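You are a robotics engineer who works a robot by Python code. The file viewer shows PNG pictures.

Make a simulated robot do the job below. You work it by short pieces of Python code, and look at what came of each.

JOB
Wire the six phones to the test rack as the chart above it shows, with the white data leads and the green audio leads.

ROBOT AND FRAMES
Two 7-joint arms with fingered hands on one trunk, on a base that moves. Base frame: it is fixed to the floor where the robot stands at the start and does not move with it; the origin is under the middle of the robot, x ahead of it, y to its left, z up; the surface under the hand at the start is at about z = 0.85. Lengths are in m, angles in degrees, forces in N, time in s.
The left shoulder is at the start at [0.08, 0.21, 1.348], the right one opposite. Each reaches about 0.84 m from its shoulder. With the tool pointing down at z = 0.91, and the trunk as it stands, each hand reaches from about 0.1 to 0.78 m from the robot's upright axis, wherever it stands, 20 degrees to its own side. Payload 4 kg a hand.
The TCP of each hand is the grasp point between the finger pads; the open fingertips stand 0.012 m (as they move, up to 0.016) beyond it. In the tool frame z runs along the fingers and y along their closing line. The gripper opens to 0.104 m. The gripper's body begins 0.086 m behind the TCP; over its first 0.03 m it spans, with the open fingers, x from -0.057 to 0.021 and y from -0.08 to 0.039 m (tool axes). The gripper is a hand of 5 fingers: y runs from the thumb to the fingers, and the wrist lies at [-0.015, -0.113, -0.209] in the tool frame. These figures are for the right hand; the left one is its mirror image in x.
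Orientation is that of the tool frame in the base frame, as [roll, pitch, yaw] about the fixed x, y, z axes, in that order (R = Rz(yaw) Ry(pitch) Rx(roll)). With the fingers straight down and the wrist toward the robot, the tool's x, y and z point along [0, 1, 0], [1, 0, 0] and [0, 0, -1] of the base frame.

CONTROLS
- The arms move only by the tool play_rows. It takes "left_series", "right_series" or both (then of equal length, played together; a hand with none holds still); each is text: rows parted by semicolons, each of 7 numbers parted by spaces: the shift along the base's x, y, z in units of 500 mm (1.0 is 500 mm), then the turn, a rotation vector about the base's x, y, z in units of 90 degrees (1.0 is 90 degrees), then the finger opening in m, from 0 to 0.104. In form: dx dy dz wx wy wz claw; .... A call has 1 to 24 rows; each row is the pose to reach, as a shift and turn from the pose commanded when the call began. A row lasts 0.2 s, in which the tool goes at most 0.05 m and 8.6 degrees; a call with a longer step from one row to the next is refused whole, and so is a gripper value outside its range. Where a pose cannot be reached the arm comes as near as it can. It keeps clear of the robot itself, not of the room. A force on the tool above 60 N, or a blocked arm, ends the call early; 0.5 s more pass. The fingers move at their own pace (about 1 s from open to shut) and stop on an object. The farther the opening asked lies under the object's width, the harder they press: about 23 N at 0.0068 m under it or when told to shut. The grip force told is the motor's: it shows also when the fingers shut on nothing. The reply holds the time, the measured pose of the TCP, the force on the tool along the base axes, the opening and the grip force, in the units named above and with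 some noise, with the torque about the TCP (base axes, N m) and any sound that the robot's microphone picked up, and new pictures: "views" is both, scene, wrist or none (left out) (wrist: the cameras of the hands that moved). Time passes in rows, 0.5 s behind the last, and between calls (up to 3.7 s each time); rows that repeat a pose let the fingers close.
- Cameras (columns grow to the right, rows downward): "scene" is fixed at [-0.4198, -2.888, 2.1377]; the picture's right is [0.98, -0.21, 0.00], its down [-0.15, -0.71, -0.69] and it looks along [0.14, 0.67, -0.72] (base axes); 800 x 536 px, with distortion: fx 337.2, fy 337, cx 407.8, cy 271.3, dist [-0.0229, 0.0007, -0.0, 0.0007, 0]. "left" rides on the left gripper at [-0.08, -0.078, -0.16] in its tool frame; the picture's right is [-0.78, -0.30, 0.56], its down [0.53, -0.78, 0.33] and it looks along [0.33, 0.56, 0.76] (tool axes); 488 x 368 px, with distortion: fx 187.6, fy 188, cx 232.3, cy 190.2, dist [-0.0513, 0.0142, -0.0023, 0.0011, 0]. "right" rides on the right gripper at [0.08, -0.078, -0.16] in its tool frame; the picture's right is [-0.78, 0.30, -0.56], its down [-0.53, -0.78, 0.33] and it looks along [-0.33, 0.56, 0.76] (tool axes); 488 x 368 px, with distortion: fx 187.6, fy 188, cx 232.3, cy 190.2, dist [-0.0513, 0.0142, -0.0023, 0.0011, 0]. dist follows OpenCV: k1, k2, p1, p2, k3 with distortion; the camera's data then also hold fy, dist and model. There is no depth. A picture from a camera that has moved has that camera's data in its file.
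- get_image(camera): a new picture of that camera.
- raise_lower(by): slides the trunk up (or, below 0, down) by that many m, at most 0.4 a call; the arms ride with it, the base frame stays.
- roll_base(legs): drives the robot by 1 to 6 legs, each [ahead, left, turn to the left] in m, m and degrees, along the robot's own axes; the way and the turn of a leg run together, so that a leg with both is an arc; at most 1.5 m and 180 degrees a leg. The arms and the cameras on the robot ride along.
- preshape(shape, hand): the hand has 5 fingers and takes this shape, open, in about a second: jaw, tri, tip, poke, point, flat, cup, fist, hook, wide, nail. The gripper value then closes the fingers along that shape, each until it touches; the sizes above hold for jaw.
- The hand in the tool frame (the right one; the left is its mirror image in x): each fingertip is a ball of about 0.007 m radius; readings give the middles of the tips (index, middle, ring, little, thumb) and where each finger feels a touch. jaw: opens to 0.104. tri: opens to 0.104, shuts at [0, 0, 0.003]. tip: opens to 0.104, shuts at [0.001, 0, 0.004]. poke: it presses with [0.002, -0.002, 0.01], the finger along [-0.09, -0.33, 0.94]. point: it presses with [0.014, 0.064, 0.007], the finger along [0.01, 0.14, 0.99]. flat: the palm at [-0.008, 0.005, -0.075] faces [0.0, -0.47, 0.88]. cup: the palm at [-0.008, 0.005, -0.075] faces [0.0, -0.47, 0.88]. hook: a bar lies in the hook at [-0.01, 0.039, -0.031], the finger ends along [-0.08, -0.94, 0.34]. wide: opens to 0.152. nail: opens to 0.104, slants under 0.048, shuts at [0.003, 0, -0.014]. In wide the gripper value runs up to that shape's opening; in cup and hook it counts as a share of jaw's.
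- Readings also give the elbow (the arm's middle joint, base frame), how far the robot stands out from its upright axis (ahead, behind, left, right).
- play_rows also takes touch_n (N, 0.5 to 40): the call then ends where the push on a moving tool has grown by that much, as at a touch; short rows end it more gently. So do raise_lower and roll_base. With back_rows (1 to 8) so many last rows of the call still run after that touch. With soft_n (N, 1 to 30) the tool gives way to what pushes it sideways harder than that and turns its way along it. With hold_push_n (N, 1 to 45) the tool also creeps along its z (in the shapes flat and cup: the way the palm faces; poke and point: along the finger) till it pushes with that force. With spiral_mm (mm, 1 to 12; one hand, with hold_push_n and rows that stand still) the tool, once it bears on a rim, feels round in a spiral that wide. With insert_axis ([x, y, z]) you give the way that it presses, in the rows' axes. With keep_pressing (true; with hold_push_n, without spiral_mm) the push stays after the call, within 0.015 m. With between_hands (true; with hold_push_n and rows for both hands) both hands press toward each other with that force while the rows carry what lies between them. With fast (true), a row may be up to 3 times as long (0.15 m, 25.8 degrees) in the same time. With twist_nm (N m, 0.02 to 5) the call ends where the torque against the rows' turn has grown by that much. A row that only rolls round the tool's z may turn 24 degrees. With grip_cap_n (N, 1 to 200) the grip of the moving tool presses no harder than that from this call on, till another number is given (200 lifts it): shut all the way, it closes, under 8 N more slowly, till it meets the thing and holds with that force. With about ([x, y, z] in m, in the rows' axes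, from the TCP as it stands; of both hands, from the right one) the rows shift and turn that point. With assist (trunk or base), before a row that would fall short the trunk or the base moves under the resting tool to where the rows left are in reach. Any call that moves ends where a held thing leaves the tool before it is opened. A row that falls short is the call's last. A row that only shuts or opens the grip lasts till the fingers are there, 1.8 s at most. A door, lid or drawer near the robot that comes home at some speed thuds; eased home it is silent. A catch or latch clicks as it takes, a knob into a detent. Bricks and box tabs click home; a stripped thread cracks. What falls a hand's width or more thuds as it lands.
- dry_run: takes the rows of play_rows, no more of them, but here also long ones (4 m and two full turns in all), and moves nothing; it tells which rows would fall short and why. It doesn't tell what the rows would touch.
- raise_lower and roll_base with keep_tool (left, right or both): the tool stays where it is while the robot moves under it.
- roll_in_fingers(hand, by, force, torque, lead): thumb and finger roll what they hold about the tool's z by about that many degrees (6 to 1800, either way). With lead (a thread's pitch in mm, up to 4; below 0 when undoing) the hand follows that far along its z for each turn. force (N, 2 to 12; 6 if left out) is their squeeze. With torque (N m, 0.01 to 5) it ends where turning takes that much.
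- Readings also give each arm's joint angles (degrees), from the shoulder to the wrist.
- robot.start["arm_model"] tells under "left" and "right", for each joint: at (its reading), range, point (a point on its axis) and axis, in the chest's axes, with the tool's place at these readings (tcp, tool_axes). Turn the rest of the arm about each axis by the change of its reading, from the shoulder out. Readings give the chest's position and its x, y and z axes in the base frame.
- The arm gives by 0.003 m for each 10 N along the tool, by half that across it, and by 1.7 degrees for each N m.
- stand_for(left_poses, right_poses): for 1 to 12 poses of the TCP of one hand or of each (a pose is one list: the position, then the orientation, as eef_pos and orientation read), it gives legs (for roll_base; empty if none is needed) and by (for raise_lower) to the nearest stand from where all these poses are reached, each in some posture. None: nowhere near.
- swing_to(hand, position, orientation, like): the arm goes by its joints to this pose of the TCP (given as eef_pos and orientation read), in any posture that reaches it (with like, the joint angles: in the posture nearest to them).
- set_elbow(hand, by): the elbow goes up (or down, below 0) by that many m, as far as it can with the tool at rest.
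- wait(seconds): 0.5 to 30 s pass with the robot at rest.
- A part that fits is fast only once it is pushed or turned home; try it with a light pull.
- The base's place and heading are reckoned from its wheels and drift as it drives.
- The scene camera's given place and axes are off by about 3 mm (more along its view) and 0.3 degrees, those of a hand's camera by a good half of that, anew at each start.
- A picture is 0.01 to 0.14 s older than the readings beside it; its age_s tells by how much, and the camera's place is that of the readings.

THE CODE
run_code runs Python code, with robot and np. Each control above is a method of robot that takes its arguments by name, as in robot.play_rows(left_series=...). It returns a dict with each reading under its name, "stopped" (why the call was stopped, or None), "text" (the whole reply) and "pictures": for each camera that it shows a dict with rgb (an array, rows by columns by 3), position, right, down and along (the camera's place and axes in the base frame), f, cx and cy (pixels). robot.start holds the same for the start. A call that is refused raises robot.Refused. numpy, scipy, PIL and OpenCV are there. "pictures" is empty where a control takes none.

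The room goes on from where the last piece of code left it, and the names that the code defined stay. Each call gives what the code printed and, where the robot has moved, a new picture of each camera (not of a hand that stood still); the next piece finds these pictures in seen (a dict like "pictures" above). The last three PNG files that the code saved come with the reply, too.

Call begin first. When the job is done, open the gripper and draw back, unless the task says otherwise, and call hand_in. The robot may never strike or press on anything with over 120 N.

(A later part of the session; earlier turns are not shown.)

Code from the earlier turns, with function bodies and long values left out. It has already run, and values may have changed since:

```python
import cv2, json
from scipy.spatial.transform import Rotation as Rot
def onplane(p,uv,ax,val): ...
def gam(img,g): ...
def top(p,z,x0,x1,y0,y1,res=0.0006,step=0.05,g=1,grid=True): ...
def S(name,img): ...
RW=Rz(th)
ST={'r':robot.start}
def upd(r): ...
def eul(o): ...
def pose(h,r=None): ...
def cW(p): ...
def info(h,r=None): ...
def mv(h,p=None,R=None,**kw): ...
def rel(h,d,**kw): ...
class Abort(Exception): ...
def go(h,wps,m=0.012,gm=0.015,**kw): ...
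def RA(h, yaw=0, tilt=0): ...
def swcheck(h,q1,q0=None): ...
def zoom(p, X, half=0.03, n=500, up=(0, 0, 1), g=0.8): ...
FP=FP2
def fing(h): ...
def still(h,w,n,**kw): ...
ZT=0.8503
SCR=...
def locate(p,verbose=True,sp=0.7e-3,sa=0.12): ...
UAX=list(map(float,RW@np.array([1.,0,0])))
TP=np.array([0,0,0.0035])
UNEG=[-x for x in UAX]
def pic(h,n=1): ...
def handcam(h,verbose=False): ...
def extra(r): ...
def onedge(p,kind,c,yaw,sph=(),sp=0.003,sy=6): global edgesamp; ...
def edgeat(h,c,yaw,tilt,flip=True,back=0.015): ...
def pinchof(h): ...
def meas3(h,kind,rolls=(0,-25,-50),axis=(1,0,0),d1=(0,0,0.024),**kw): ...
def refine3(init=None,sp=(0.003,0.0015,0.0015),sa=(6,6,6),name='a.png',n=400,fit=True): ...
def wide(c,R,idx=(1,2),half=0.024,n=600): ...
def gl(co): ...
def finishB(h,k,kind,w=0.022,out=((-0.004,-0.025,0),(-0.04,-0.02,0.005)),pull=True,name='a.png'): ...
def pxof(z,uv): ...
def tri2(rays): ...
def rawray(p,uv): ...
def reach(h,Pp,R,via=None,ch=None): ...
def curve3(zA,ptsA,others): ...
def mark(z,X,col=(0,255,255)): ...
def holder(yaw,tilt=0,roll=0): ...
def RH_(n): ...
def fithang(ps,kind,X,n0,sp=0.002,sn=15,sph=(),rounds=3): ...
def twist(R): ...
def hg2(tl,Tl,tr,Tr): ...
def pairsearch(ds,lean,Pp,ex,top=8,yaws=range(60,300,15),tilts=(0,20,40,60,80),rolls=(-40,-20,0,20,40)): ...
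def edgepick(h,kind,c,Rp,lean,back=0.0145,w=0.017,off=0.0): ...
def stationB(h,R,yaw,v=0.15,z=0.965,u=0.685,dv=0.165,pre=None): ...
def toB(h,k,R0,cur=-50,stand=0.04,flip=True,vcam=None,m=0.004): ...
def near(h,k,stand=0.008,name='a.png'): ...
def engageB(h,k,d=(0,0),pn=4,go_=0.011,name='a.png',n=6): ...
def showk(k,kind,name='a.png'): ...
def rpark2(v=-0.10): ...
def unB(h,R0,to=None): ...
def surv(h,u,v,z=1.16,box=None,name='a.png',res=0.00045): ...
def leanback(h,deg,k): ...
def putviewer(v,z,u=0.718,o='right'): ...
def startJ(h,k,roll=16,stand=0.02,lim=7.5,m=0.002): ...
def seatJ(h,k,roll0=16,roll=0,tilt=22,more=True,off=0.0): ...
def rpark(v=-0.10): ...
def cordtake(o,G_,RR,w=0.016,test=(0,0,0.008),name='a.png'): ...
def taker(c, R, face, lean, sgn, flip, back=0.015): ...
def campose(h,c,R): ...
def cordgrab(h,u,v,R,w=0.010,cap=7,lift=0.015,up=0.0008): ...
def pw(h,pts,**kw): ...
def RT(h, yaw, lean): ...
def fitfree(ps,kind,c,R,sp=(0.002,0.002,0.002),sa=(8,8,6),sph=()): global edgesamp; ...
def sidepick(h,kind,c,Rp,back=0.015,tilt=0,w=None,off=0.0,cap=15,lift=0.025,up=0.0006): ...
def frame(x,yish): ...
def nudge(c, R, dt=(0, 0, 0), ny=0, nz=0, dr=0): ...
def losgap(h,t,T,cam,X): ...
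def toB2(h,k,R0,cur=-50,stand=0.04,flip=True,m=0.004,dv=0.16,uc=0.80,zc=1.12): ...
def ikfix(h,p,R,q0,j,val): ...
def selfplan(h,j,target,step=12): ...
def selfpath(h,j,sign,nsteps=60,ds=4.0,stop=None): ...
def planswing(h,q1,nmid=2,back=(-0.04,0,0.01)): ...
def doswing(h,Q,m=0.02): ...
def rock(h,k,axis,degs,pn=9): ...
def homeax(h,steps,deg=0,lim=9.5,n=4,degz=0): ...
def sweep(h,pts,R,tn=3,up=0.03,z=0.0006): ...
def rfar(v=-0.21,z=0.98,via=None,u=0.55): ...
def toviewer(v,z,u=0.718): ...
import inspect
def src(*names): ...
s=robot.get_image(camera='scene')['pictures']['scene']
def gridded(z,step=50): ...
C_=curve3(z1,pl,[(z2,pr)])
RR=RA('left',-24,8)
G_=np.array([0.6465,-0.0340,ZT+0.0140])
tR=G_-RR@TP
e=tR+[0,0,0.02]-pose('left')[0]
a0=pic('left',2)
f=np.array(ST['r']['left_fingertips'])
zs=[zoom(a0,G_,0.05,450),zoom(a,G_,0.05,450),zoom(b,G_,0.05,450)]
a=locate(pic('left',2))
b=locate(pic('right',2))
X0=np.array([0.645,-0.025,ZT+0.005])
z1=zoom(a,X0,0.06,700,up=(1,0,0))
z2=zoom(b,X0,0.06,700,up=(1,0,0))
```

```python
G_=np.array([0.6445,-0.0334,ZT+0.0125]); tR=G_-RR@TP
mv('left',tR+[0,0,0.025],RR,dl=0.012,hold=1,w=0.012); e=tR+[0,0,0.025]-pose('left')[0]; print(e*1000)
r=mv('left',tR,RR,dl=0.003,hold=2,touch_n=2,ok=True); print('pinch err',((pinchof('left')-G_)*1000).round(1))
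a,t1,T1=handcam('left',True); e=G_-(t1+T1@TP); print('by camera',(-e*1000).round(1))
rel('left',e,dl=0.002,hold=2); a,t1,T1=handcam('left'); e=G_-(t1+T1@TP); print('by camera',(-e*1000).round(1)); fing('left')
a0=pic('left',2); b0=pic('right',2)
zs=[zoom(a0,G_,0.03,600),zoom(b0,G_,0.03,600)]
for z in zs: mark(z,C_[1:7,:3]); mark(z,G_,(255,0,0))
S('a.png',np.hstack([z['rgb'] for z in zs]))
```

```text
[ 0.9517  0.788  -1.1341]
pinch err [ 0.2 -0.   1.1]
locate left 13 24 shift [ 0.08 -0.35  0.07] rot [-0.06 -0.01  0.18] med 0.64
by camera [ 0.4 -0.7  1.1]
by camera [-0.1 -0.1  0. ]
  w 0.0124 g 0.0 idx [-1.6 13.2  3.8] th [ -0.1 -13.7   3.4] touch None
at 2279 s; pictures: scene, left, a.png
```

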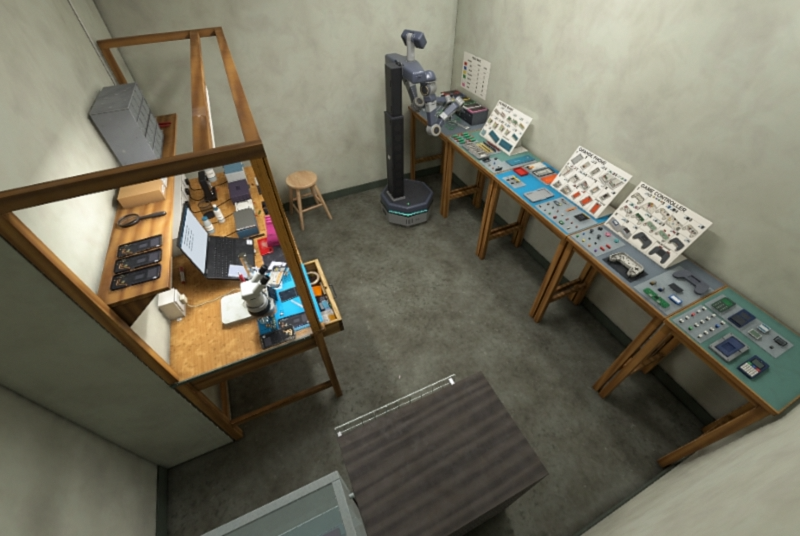

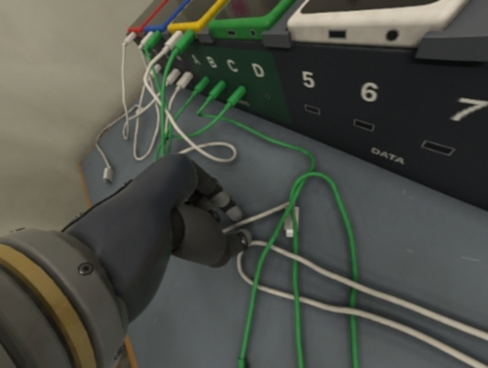

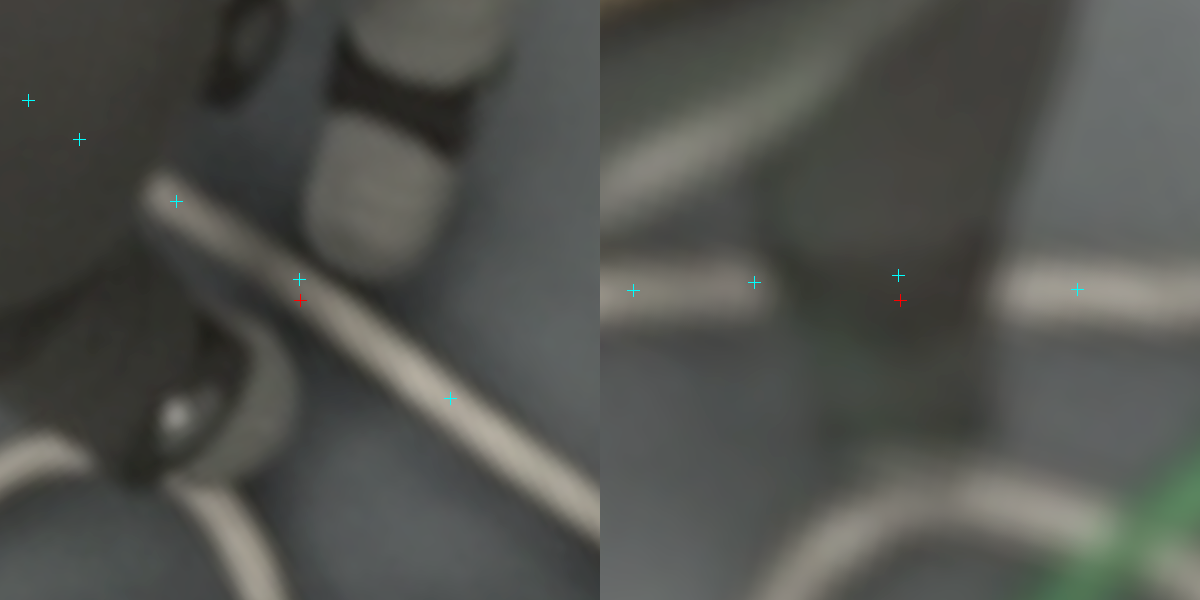

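```python
rel('left',[0,0,-0.001],hold=2)
still('left',0.0,4,grip_cap_n=5); fing('left'); still('left',0.0,2,grip_cap_n=7); fing('left')
rel('left',[-0.004,0.002,0.008],dl=0.003,hold=2); fing('left')
f=np.array(ST['r']['left_fingertips']); print(np.linalg.norm(f[0]-f[4]))
a=pic('left',2); b=pic('right',2); Pr=pinchof('left')
zs=[zoom(a,G_,0.05,550),zoom(b,G_,0.05,550)]
S('a.png',np.hstack([z['rgb'] for z in zs]))
```

```text
w 0.0 g 4.7 idx [-2.4  4.5  3.9] th [ 0.  -7.8  3.2] touch None
  w 0.0 g 7.0 idx [-1.2  3.9  4.5] th [ 0.1 -6.   4. ] touch None
  w 0.0 g 6.7 idx [-1.2  3.9  4.5] th [ 0.1 -6.   4. ] touch None
0.00999749968742185
at 2283 s; pictures: scene, left, a.png
```

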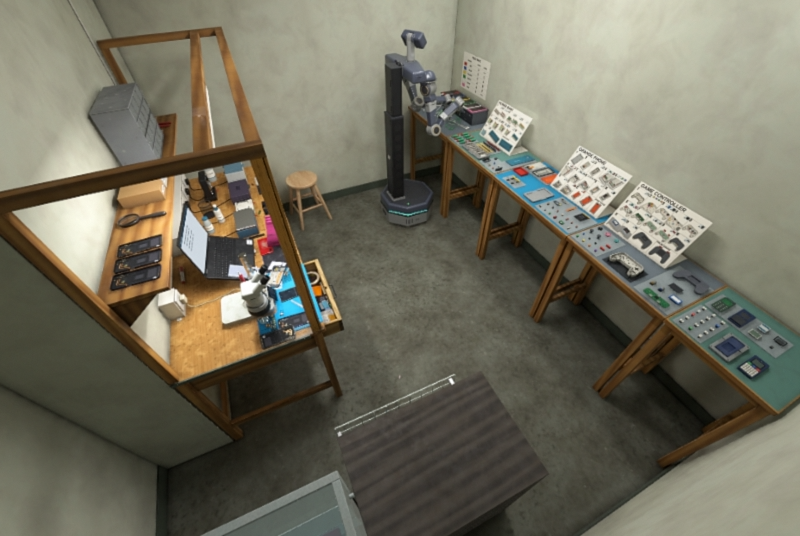

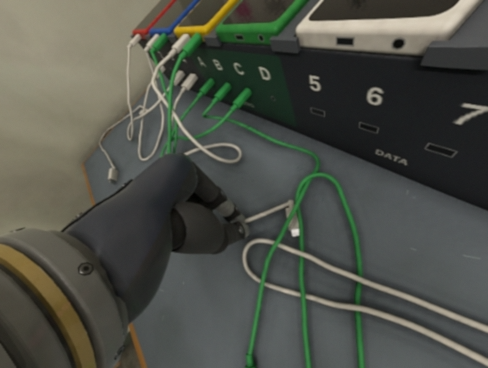

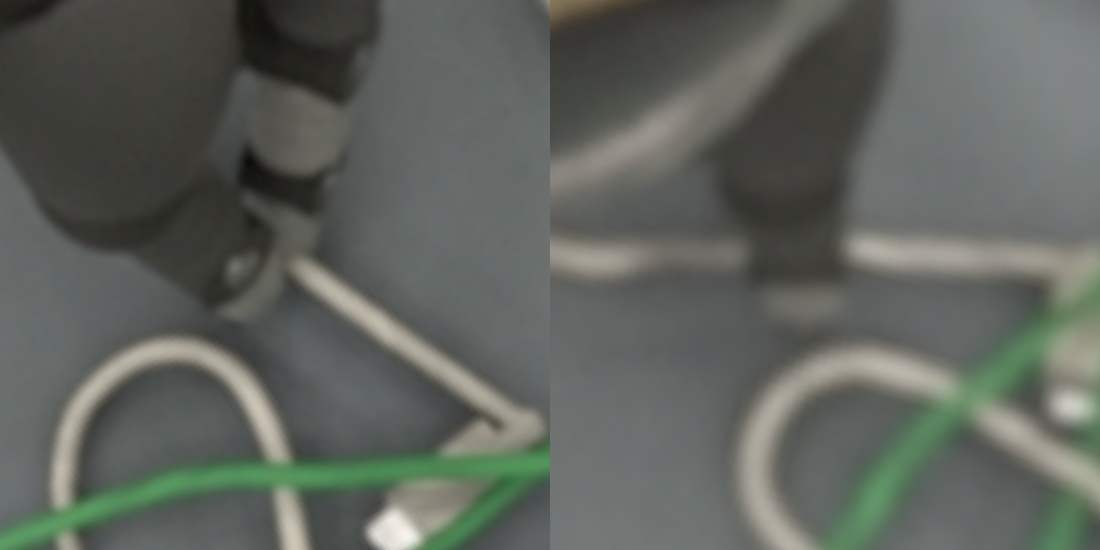

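```python
P0=pinchof('left'); print(P0)
pw('left',[((0.622,-0.008,0.022),RA('left',-30,8)),((0.595,0.005,0.026),RA('left',-45,8))],dl=0.006,da=3,hold=1,m=0.003,gm=0.008); fing('left')
a=pic('left',2); b=pic('right',2)
S('a.png',np.hstack([top(p,ZT+0.004,0.46,0.78,-0.22,0.16,0.0005,0.02,g=0.8,grid=False) for p in (a,b)]))
```

```text
[ 0.6407 -0.0329  0.8688]
  w 0.0 g 7.1 idx [-1.2  3.9  4.5] th [-0.3 -7.1  3.7] touch None
at 2286 s; pictures: scene, left, a.png
```

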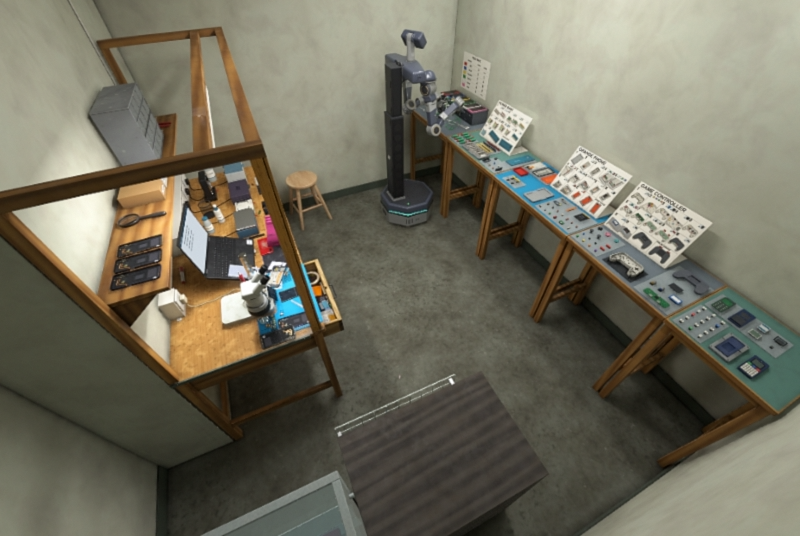

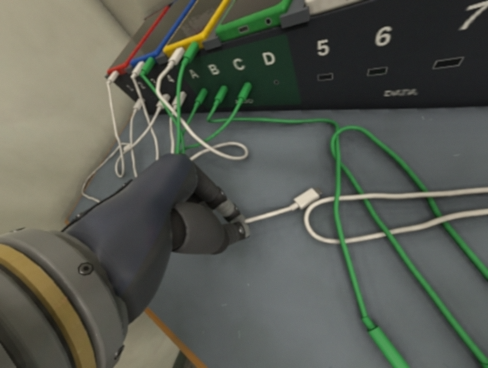

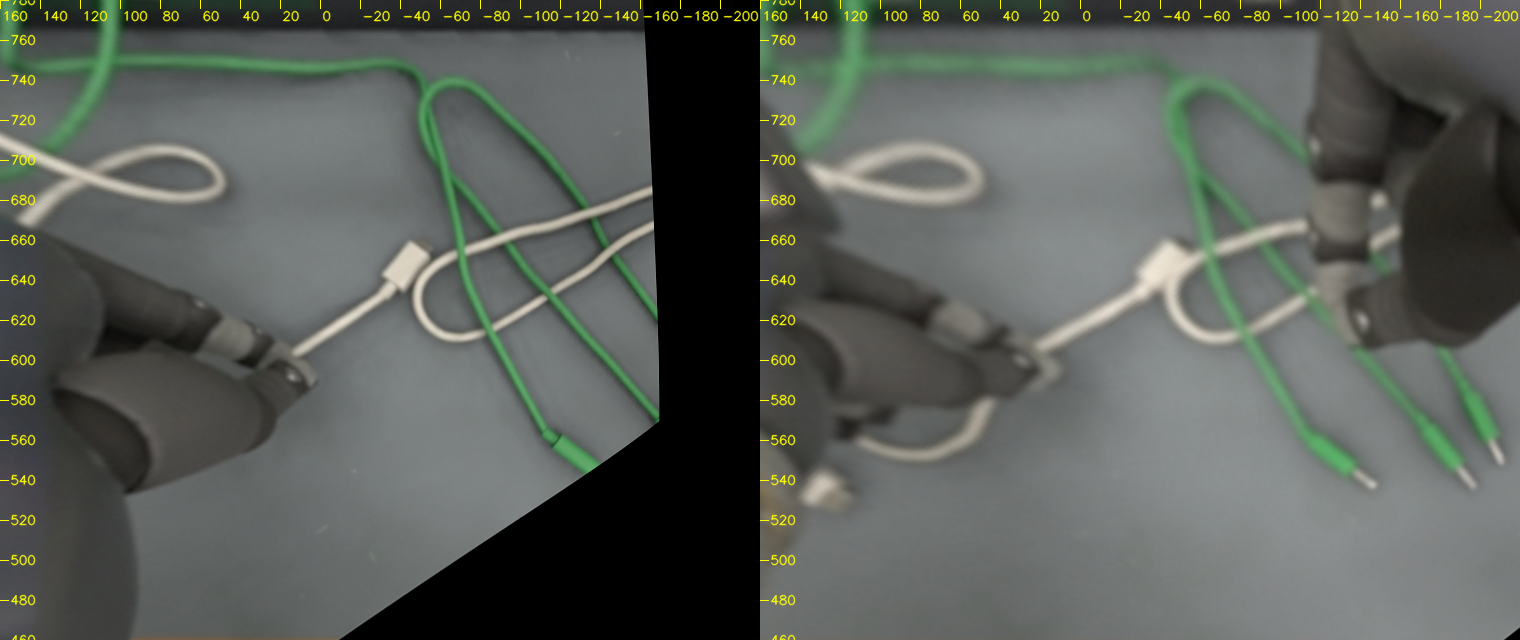

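```python
def jt(j,yaw,L=0.055): return np.array(j)-L*np.array([np.cos(np.radians(yaw)),np.sin(np.radians(yaw))])
pts=[((*jt((0.585,-0.04),-70),0.024),RA('left',-70,8)),((*jt((0.545,-0.06),-95),0.022),RA('left',-95,8)),((*jt((0.515,-0.083),-110),0.020),RA('left',-110,8))]
pw('left',pts,dl=0.007,da=3.5,hold=1,m=0.003,gm=0.008); fing('left'); info('left')
a=pic('left',2); b=pic('right',2)
S('a.png',np.hstack([top(p,ZT+0.004,0.44,0.76,-0.22,0.16,0.0005,0.02,g=0.8,grid=False) for p in (a,b)]))
```

```text
w 0.0 g 7.2 idx [-2.2  4.1  4.4] th [-0.8 -5.7  4.1] touch None
left p [ 0.5335 -0.028   0.8731] x [ 0.34  0.93 -0.14] z [-0.05 -0.13 -0.99] F [-0.2 -0.1 -0.2] T [ 0.03 -0.03 -0.02] w 0.0 g 7.2 
   q [-101.3, 48.8, 123.9, 119.0, -3.8, -71.1, -55.4] elb [ 0.191 -0.117  1.076] stop None
at 2291 s; pictures: scene, left, a.png
```

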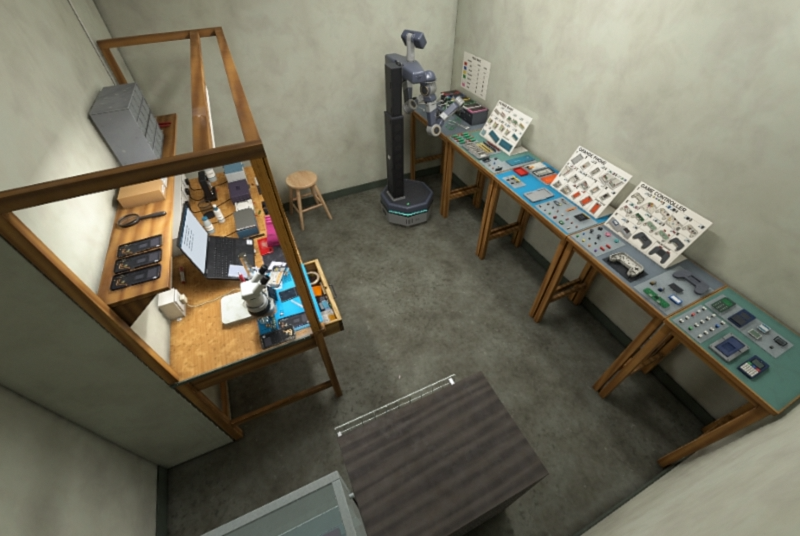

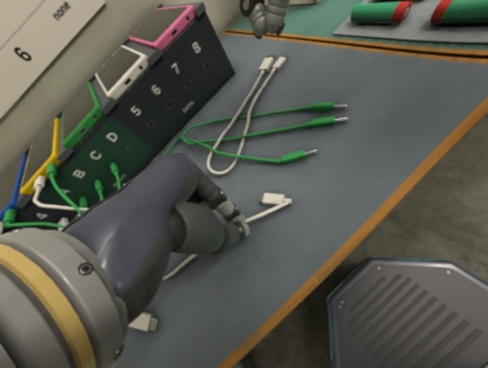

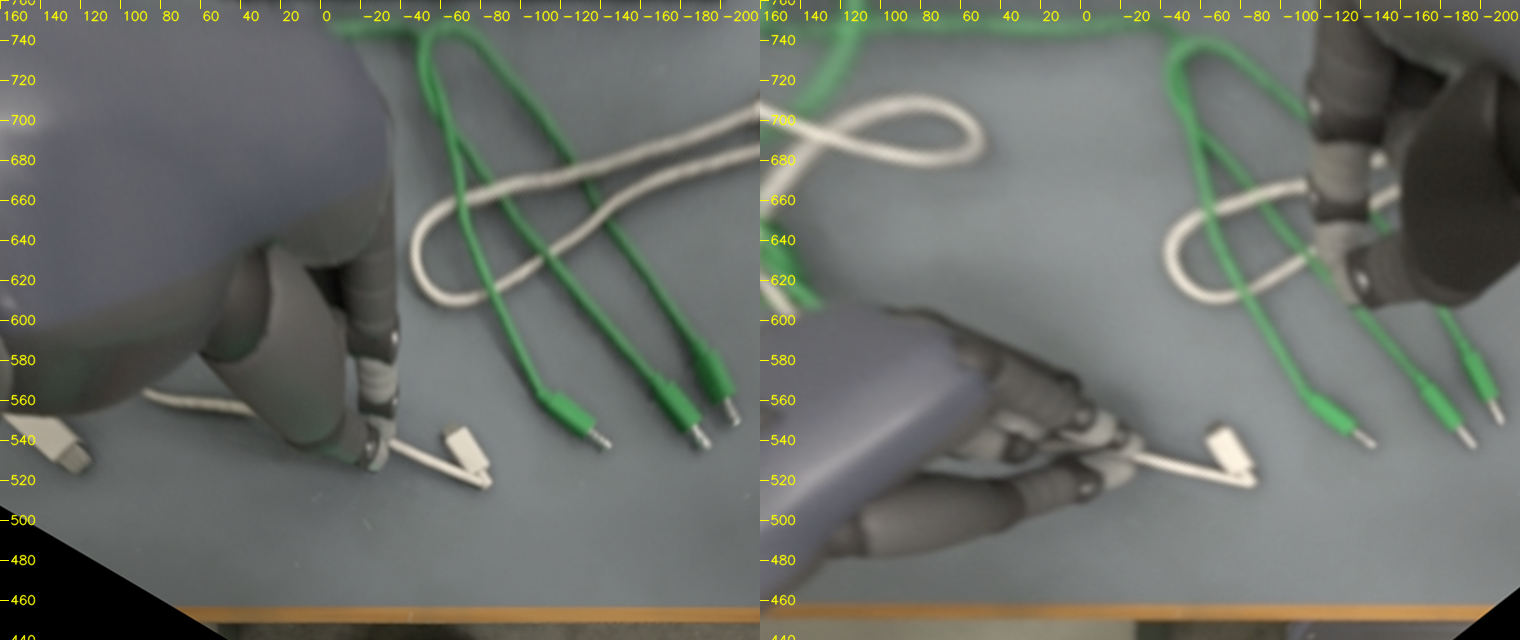

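```python
P0=pinchof('left'); j0=np.array([0.518,-0.083])
pts=[((*(P0[:2]+np.array(j)-j0),0.019),RA('left',y,8)) for j,y in (((0.507,-0.071),-110),((0.510,-0.053),-110),((0.522,-0.040),-110))]
pw('left',pts,dl=0.004,da=3.5,hold=1,m=0.003,gm=0.008); fing('left')
a=pic('left',2); b=pic('right',2)
S('a.png',np.hstack([top(p,ZT+0.004,0.44,0.66,-0.16,0.16,0.0004,0.02,g=0.8,grid=False) for p in (a,b)]))
```

```text
w 0.0 g 6.7 idx [-2.2  4.1  4.4] th [-0.8 -5.7  4.1] touch None
at 2295 s; pictures: scene, left, a.png
```

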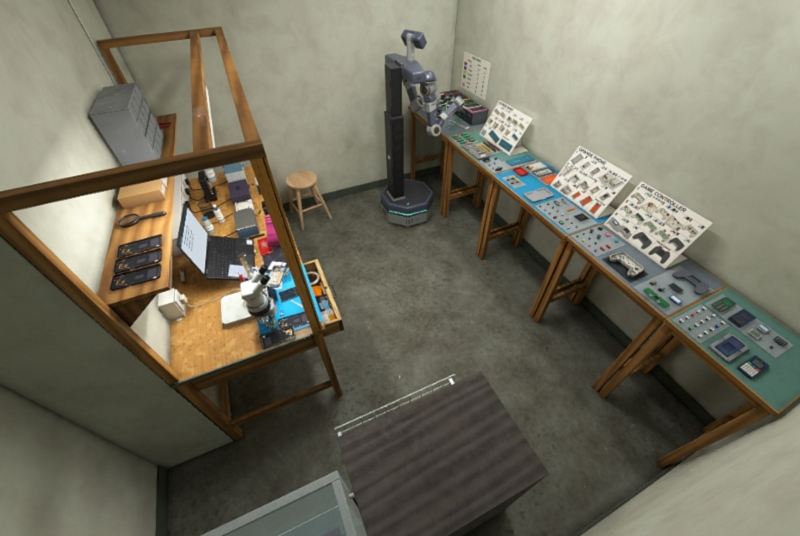

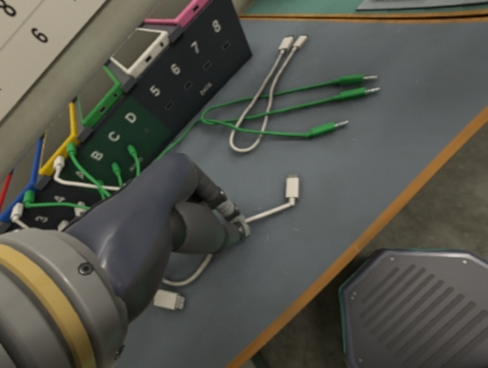

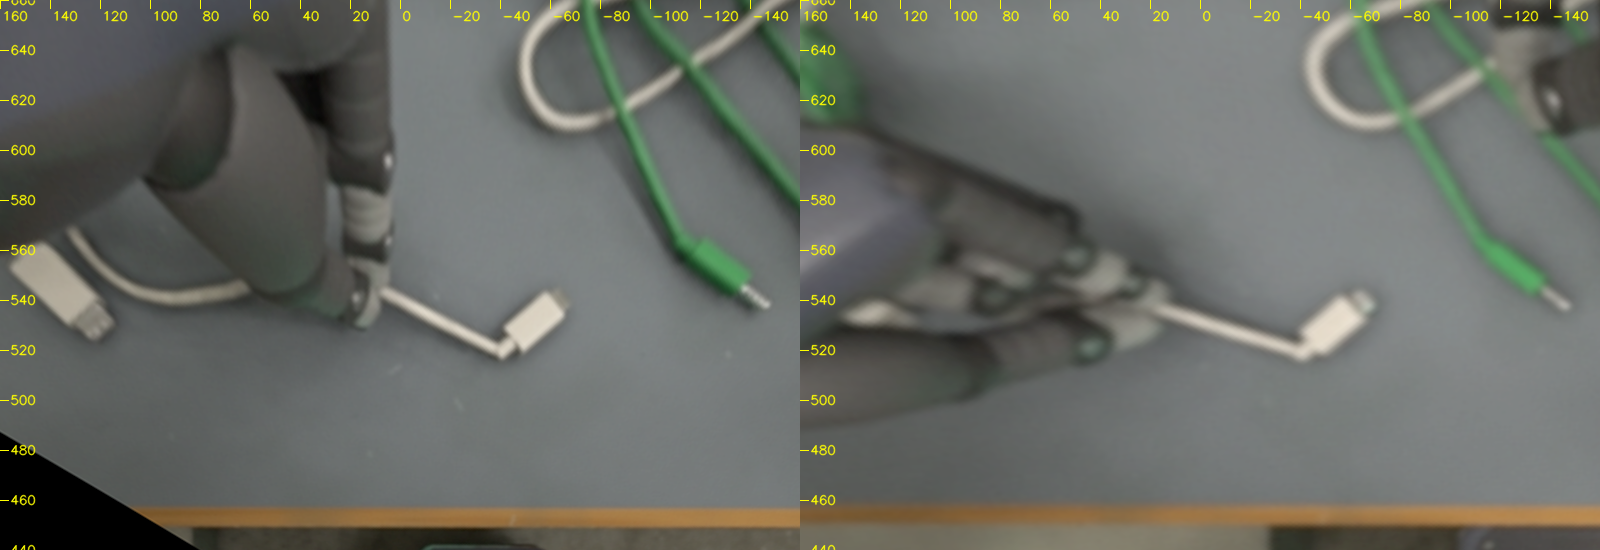

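```python
rel('left',[0.002,0.002,-0.009],dl=0.003,hold=1); still('left',0.014,3); rel('left',[0,0,0.05],dl=0.012,hold=1)
a=surv('left',0.56,-0.02,1.17,box=(0.44,0.78,-0.32,0.3))
info('left')
```

```text
left p [0.5583 0.0707 1.    ] x [-0.16  0.98  0.06] z [-0.37 -0.01 -0.93] F [ 0.5  0.7 -0.8] T [ 0.03  0.   -0.02] w 0.0139 g 0.1 
   q [-66.4, 64.7, 81.9, 117.7, -63.8, -93.7, -35.5] elb [ 0.344 -0.149  1.14 ] stop None
at 2301 s; pictures: scene, left, a.png
```

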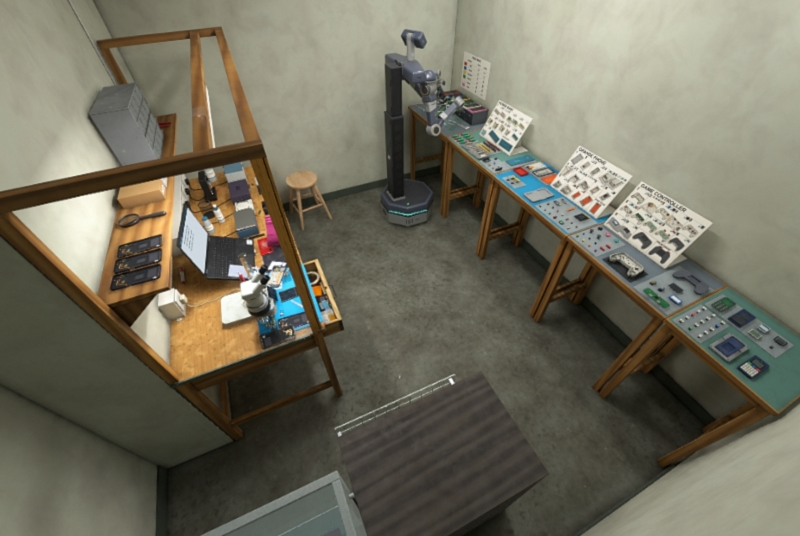

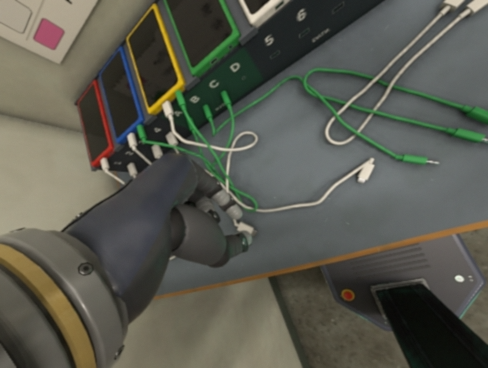

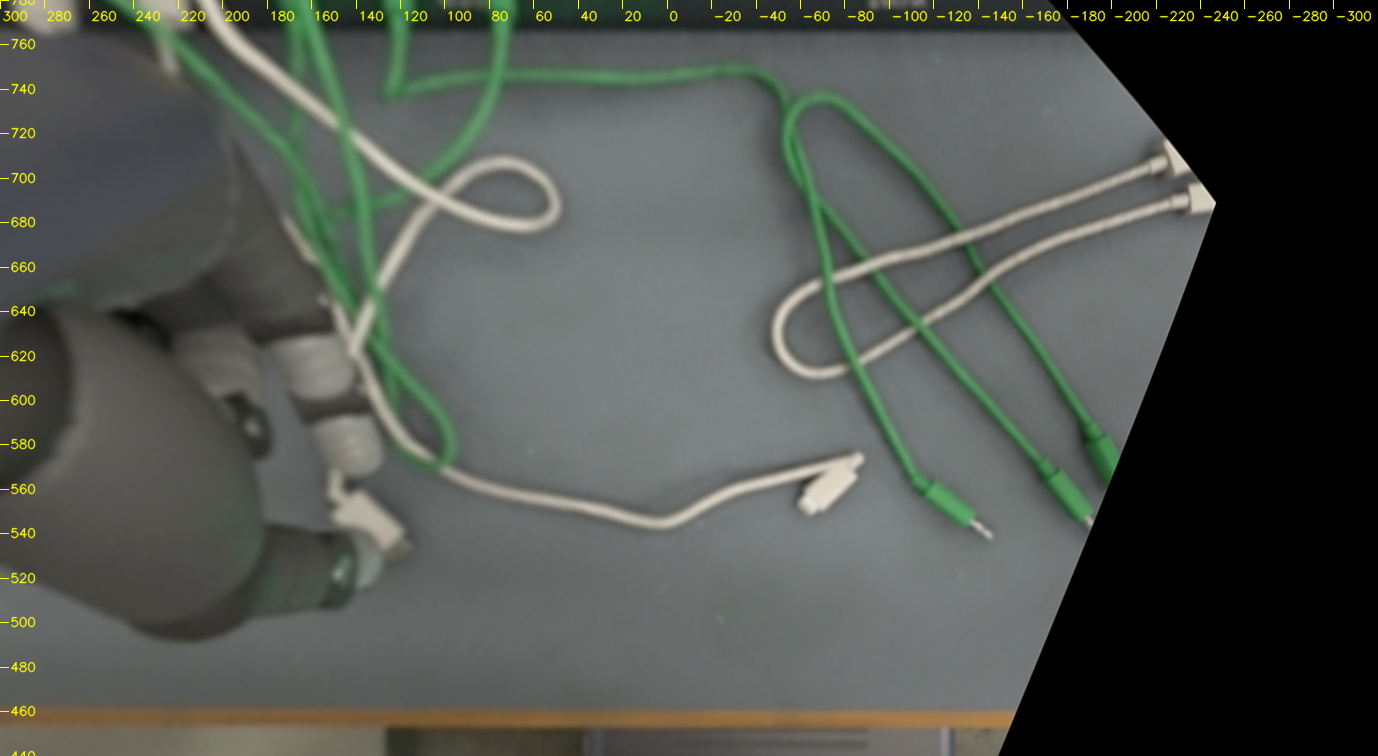

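```python
go('right',[([0.58,-0.27,1.0],RA('right',95,35))],m=0.003,gm=0.0,chunk=8)
go('left',[([0.51,-0.10,0.97],RA('left',-115,15))],m=0.003,gm=0.01,chunk=8,hold=2); info('left'); info('right')
fa=pic('left',2); fb=pic('right',2); print(fa['position'],fb['position'])
S('a.png',np.hstack([gridded(dict(rgb=cv2.resize(gam(p['rgb'],0.7),None,fx=2,fy=2,interpolation=cv2.INTER_CUBIC)),100) for p in (fa,fb)]))
```

```text
left p [ 0.5073 -0.0994  0.9708] x [ 0.41  0.88 -0.26] z [-0.11 -0.23 -0.97] F [ 0.6 -0.2  0.5] T [ 0.05 -0.02  0.  ] w 0.0139 g 0.0 
   q [-101.4, 61.1, 106.4, 128.3, -20.0, -83.9, -48.9] elb [ 0.18  -0.145  1.127] stop None
right p [ 0.5792 -0.2692  1.    ] x [-0.07  0.82  0.57] z [-0.05  0.57 -0.82] F [-1.2  0.3  0.3] T [-0.01  0.    0.01] w 0.0 g 6.7 
   q [74.7, 12.4, -56.5, 119.7, 50.4, -91.2, 8.1] elb [ 0.247 -0.367  0.97 ] stop None
[ 0.4237 -0.0988  1.1435] [ 0.507  -0.3021  1.1752]
at 2305 s; pictures: scene, right, left, a.png
```

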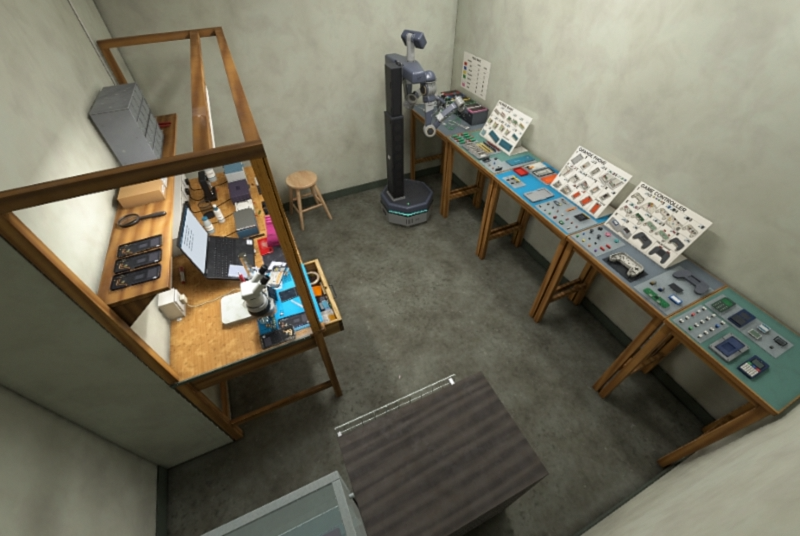

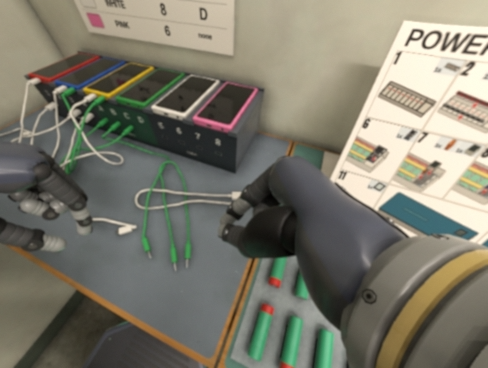

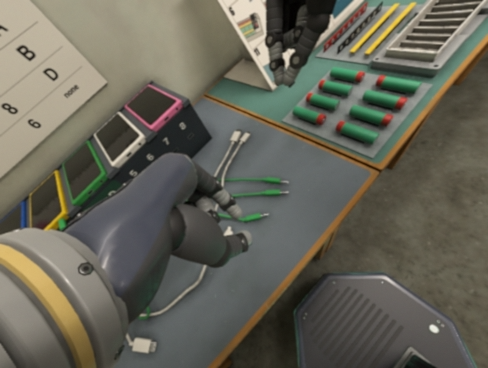

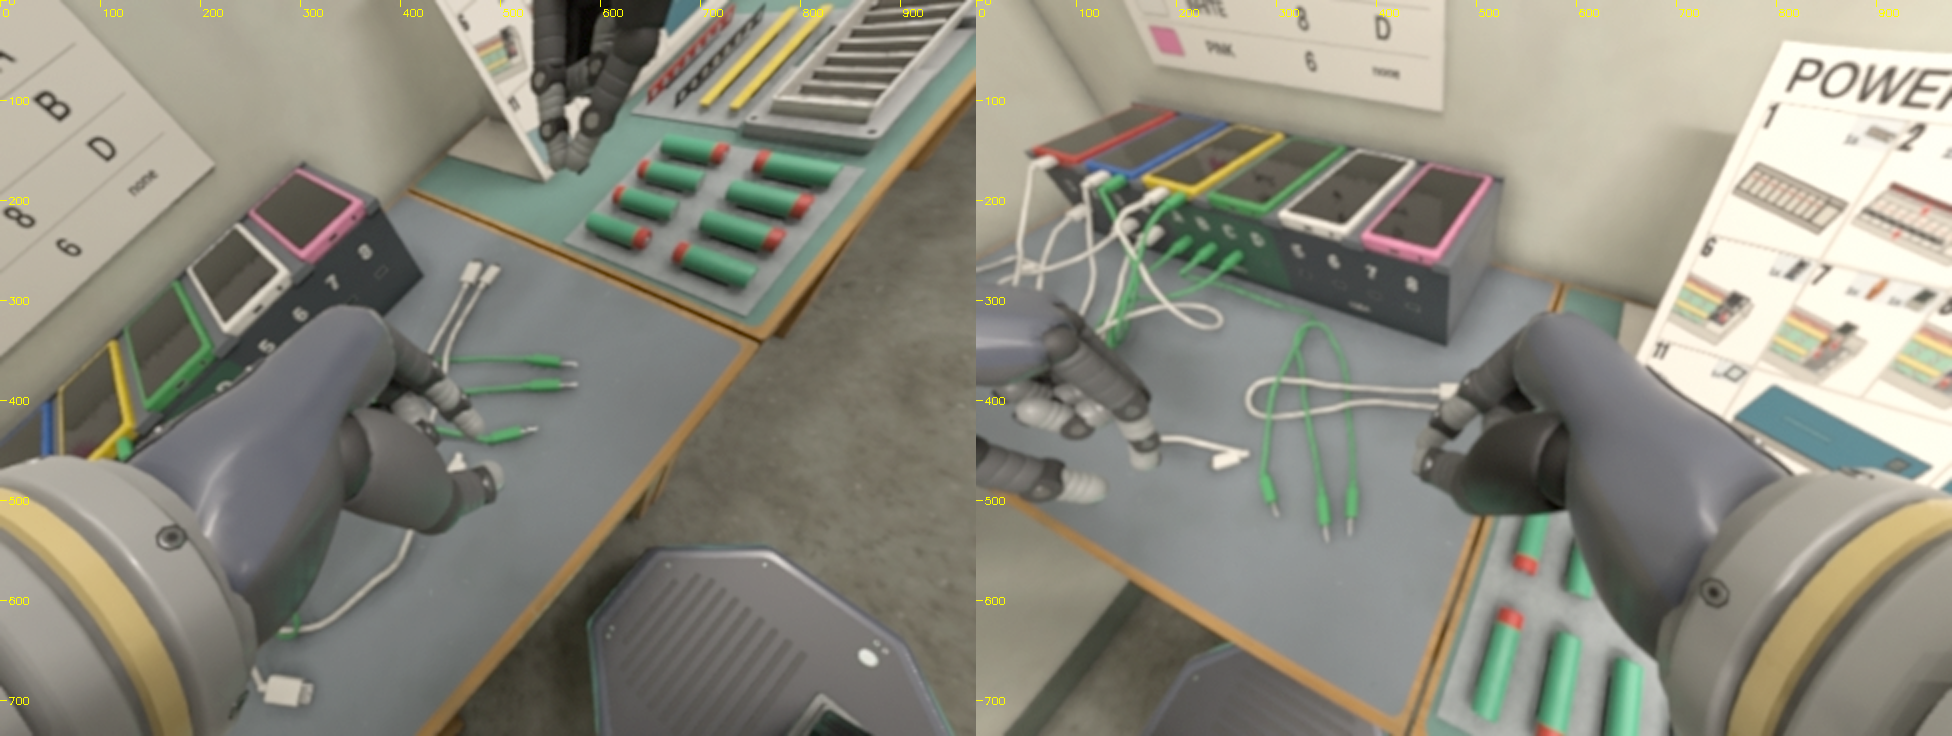

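```python
for nm,uv,zs in (('foot',(644/2,518/2),(0,)),('leg up',(672/2,462/2),(0.0,0.3,0.5)),('base v1',(590/2,622/2),(0.15,0.2,0.25,0.3)),('base v2',(648/2,548/2),(0.15,0.2,0.25,0.3)),('base v3',(775/2,547/2),(0.15,0.2,0.25,0.3)),('base v4',(898/2,620/2),(0.15,0.2,0.25,0.3)),('base front',(596/2,730/2),(0.15,0.2,0.25,0.3)),('junction',(764/2,340/2),(ZT,))):
    print(nm,[onplane(fa,np.array([uv]),2,z)[0].round(3) for z in zs])
S('a.png',cv2.resize(gam(fa['rgb'][200:368,260:488],0.55),None,fx=5,fy=5,interpolation=cv2.INTER_CUBIC))
S('b.png',cv2.resize(gam(s['rgb'][170:235,370:470],0.7),None,fx=11,fy=11,interpolation=cv2.INTER_CUBIC))
```

```text
foot [np.float64(0.471)]
leg up [np.float64(0.504), np.float64(0.483), np.float64(0.469)]
base v1 [np.float64(0.417), np.float64(0.417), np.float64(0.417), np.float64(0.418)]
base v2 [np.float64(0.421), np.float64(0.421), np.float64(0.421), np.float64(0.421)]
base v3 [np.float64(0.245), np.float64(0.254), np.float64(0.263), np.float64(0.272)]
base v4 [np.float64(0.053), np.float64(0.072), np.float64(0.09), np.float64(0.109)]
base front [np.float64(0.291), np.float64(0.298), np.float64(0.304), np.float64(0.311)]
junction [np.float64(0.447)]
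at 2305 s; pictures: a.png, b.png
```

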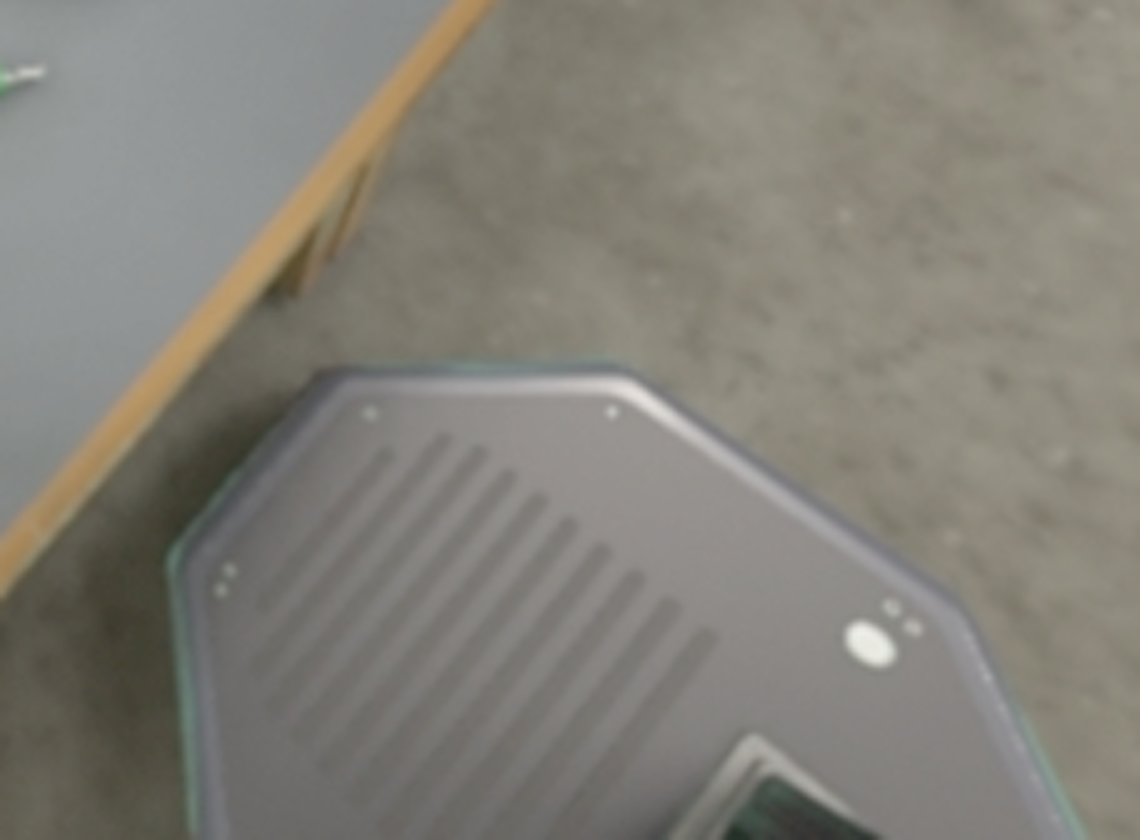

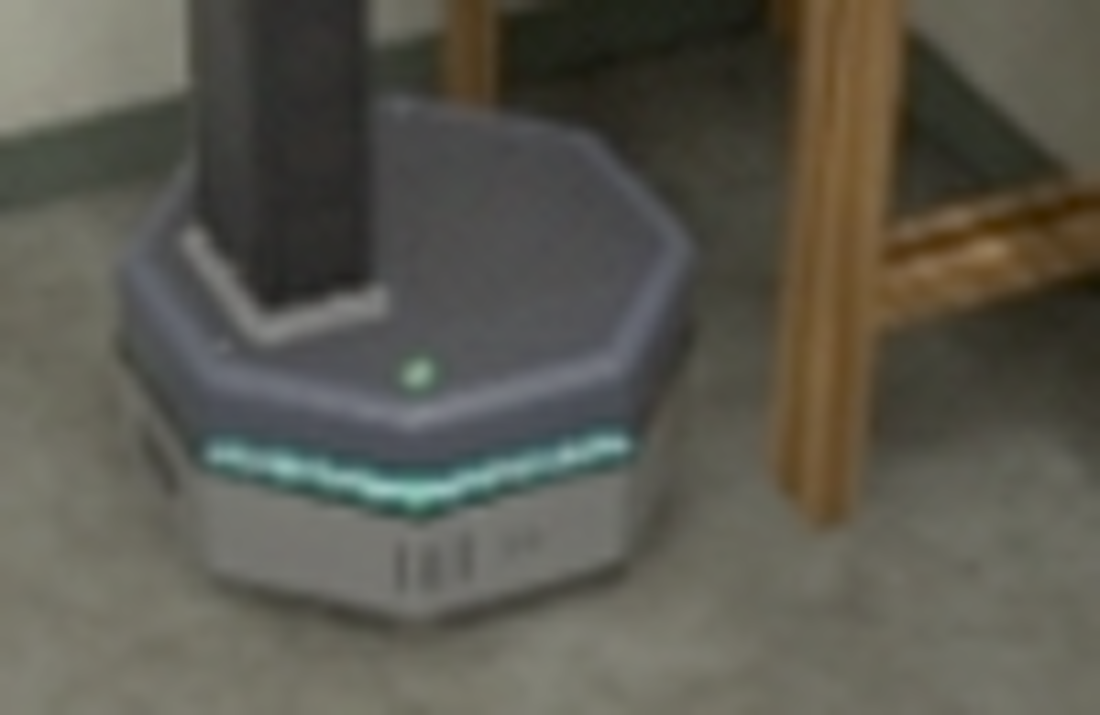

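```python
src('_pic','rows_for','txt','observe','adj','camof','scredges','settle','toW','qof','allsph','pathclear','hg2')
print(list(FP.keys())); print(type(SCR), UAX, UNEG)
import re
users=[]
for n,f in list(globals().items()):
    if inspect.isfunction(f) and ('RW' in f.__code__.co_names or 'toW' in f.__code__.co_names): users.append(n)
print(users)
```

```text
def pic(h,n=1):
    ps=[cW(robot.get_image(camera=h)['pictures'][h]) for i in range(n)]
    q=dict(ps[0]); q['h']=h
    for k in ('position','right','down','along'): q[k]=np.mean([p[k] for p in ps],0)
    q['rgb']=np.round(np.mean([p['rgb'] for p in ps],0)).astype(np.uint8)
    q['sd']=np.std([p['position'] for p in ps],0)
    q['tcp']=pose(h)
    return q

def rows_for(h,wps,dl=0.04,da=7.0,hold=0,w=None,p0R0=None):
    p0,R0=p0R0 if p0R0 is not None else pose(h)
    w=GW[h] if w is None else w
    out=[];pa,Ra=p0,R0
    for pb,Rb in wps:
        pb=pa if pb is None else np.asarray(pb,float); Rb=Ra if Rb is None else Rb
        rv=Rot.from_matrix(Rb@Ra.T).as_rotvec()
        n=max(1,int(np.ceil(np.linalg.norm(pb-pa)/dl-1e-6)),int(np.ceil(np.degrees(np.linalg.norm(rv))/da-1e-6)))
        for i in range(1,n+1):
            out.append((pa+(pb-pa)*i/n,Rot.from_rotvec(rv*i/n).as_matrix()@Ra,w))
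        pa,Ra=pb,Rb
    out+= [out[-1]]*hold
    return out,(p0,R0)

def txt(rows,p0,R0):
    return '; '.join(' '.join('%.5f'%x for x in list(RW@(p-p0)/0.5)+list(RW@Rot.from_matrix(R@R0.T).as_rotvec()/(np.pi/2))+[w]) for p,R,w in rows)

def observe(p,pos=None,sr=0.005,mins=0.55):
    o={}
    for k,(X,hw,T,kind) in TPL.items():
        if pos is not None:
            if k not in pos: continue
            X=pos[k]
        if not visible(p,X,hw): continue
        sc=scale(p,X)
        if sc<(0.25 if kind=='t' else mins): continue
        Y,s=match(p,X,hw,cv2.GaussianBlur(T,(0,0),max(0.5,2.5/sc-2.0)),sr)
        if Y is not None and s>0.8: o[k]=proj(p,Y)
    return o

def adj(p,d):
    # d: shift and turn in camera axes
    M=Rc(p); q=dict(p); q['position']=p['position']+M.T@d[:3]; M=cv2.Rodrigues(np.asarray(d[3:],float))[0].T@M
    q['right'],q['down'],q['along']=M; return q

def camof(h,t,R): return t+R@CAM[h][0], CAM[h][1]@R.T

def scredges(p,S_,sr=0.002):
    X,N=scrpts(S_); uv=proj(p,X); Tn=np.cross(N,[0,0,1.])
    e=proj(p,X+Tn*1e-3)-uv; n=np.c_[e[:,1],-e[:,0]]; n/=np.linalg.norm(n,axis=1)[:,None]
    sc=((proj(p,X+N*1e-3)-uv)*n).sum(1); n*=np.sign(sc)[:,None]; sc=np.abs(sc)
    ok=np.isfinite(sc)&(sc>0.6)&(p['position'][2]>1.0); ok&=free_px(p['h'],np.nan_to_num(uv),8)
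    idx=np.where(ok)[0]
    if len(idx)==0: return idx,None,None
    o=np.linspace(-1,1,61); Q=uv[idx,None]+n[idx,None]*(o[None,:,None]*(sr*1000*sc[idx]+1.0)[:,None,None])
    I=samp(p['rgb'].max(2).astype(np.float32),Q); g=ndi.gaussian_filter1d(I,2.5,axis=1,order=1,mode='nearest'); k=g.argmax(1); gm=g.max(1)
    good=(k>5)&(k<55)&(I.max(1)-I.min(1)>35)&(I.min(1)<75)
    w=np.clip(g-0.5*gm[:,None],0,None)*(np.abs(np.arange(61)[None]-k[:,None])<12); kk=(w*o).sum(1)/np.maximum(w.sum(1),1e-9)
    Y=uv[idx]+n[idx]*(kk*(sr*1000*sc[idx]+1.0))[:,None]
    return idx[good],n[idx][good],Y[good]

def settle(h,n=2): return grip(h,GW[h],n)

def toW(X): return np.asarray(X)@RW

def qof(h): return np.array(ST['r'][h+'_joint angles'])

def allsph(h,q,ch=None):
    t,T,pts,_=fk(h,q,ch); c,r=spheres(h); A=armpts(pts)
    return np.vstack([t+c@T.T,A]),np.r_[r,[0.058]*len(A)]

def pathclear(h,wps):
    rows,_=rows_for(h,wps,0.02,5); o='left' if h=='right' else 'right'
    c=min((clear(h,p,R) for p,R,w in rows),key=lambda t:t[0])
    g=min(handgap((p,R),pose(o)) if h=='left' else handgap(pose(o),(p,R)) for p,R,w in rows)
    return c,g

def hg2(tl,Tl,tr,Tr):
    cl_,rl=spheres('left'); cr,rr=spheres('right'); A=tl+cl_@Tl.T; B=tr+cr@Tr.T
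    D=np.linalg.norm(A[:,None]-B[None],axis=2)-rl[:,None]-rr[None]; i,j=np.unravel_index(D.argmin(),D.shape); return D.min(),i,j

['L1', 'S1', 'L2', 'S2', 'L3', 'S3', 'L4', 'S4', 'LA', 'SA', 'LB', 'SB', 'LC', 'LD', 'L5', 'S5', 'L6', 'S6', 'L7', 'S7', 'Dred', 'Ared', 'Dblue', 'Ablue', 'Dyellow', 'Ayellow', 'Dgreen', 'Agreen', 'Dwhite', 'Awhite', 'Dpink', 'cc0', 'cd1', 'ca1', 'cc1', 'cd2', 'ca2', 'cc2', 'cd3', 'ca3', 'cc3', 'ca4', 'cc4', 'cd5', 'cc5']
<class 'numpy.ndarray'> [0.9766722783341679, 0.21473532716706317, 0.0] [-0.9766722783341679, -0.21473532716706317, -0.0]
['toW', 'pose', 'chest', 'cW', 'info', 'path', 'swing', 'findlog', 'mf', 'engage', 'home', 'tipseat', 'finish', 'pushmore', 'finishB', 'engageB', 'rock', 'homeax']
at 2305 s; pictures: none, as the robot has not moved
```

```python
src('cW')
OFF=np.zeros(3); RW0=RW.copy()
def pose(h,r=None):
    r=r or ST['r']
    return RW.T@np.array(r[h+'_eef_pos'])+OFF, RW.T@eul(r[h+'_orientation'])
def chest(r=None):
    r=r or ST['r']
    A=np.array(r['chest axes']).T; u,s_,vt=np.linalg.svd(A)
    return RW.T@np.array(r['chest position'])+OFF, RW.T@(u@vt)
_cW0=cW
def cW(p):
    q=_cW0(p); q['position']=q['position']+OFF; return q
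def swing(h,p,R,like,m=0.03):
    c=swcheck(h,np.array(like,float))
    if c[0][0]<m: raise Abort(f'swing clearance {c}')
    r=upd(robot.swing_to(hand=h,position=list(map(float,RW@(np.asarray(p)-OFF))),orientation=list(map(float,Rot.from_matrix(RW@R).as_euler('xyz',degrees=True))),like=list(map(float,like))))
    if r['stopped']: info(h); raise Abort(r['stopped'])
    return r
go('left',[([0.53,0.03,1.0],RA('left',-90,20))],m=0.003,gm=0.01,chunk=8)
go('right',[([0.56,-0.17,1.02],RA('right',100,35))],m=0.003,gm=0.01,chunk=8)
r=upd(robot.roll_base(legs=[[0.003,-0.22,0]])); print(r['stopped'],r['robot x, y, heading'],chest()); info('left'); info('right')
```

```text
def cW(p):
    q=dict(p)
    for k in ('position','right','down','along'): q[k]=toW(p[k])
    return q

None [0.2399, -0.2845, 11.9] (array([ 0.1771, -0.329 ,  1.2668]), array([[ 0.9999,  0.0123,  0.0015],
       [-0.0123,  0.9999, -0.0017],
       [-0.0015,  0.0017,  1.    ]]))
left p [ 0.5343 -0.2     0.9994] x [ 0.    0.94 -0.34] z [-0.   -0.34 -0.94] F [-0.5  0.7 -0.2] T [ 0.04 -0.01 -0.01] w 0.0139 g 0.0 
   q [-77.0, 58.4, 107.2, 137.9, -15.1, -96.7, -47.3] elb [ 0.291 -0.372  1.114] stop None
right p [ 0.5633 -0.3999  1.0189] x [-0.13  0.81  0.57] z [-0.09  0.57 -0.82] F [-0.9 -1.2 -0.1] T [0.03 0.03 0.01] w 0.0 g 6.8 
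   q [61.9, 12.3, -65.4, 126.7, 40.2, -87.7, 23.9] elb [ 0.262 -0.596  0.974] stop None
at 2309 s; pictures: scene, right, left
```

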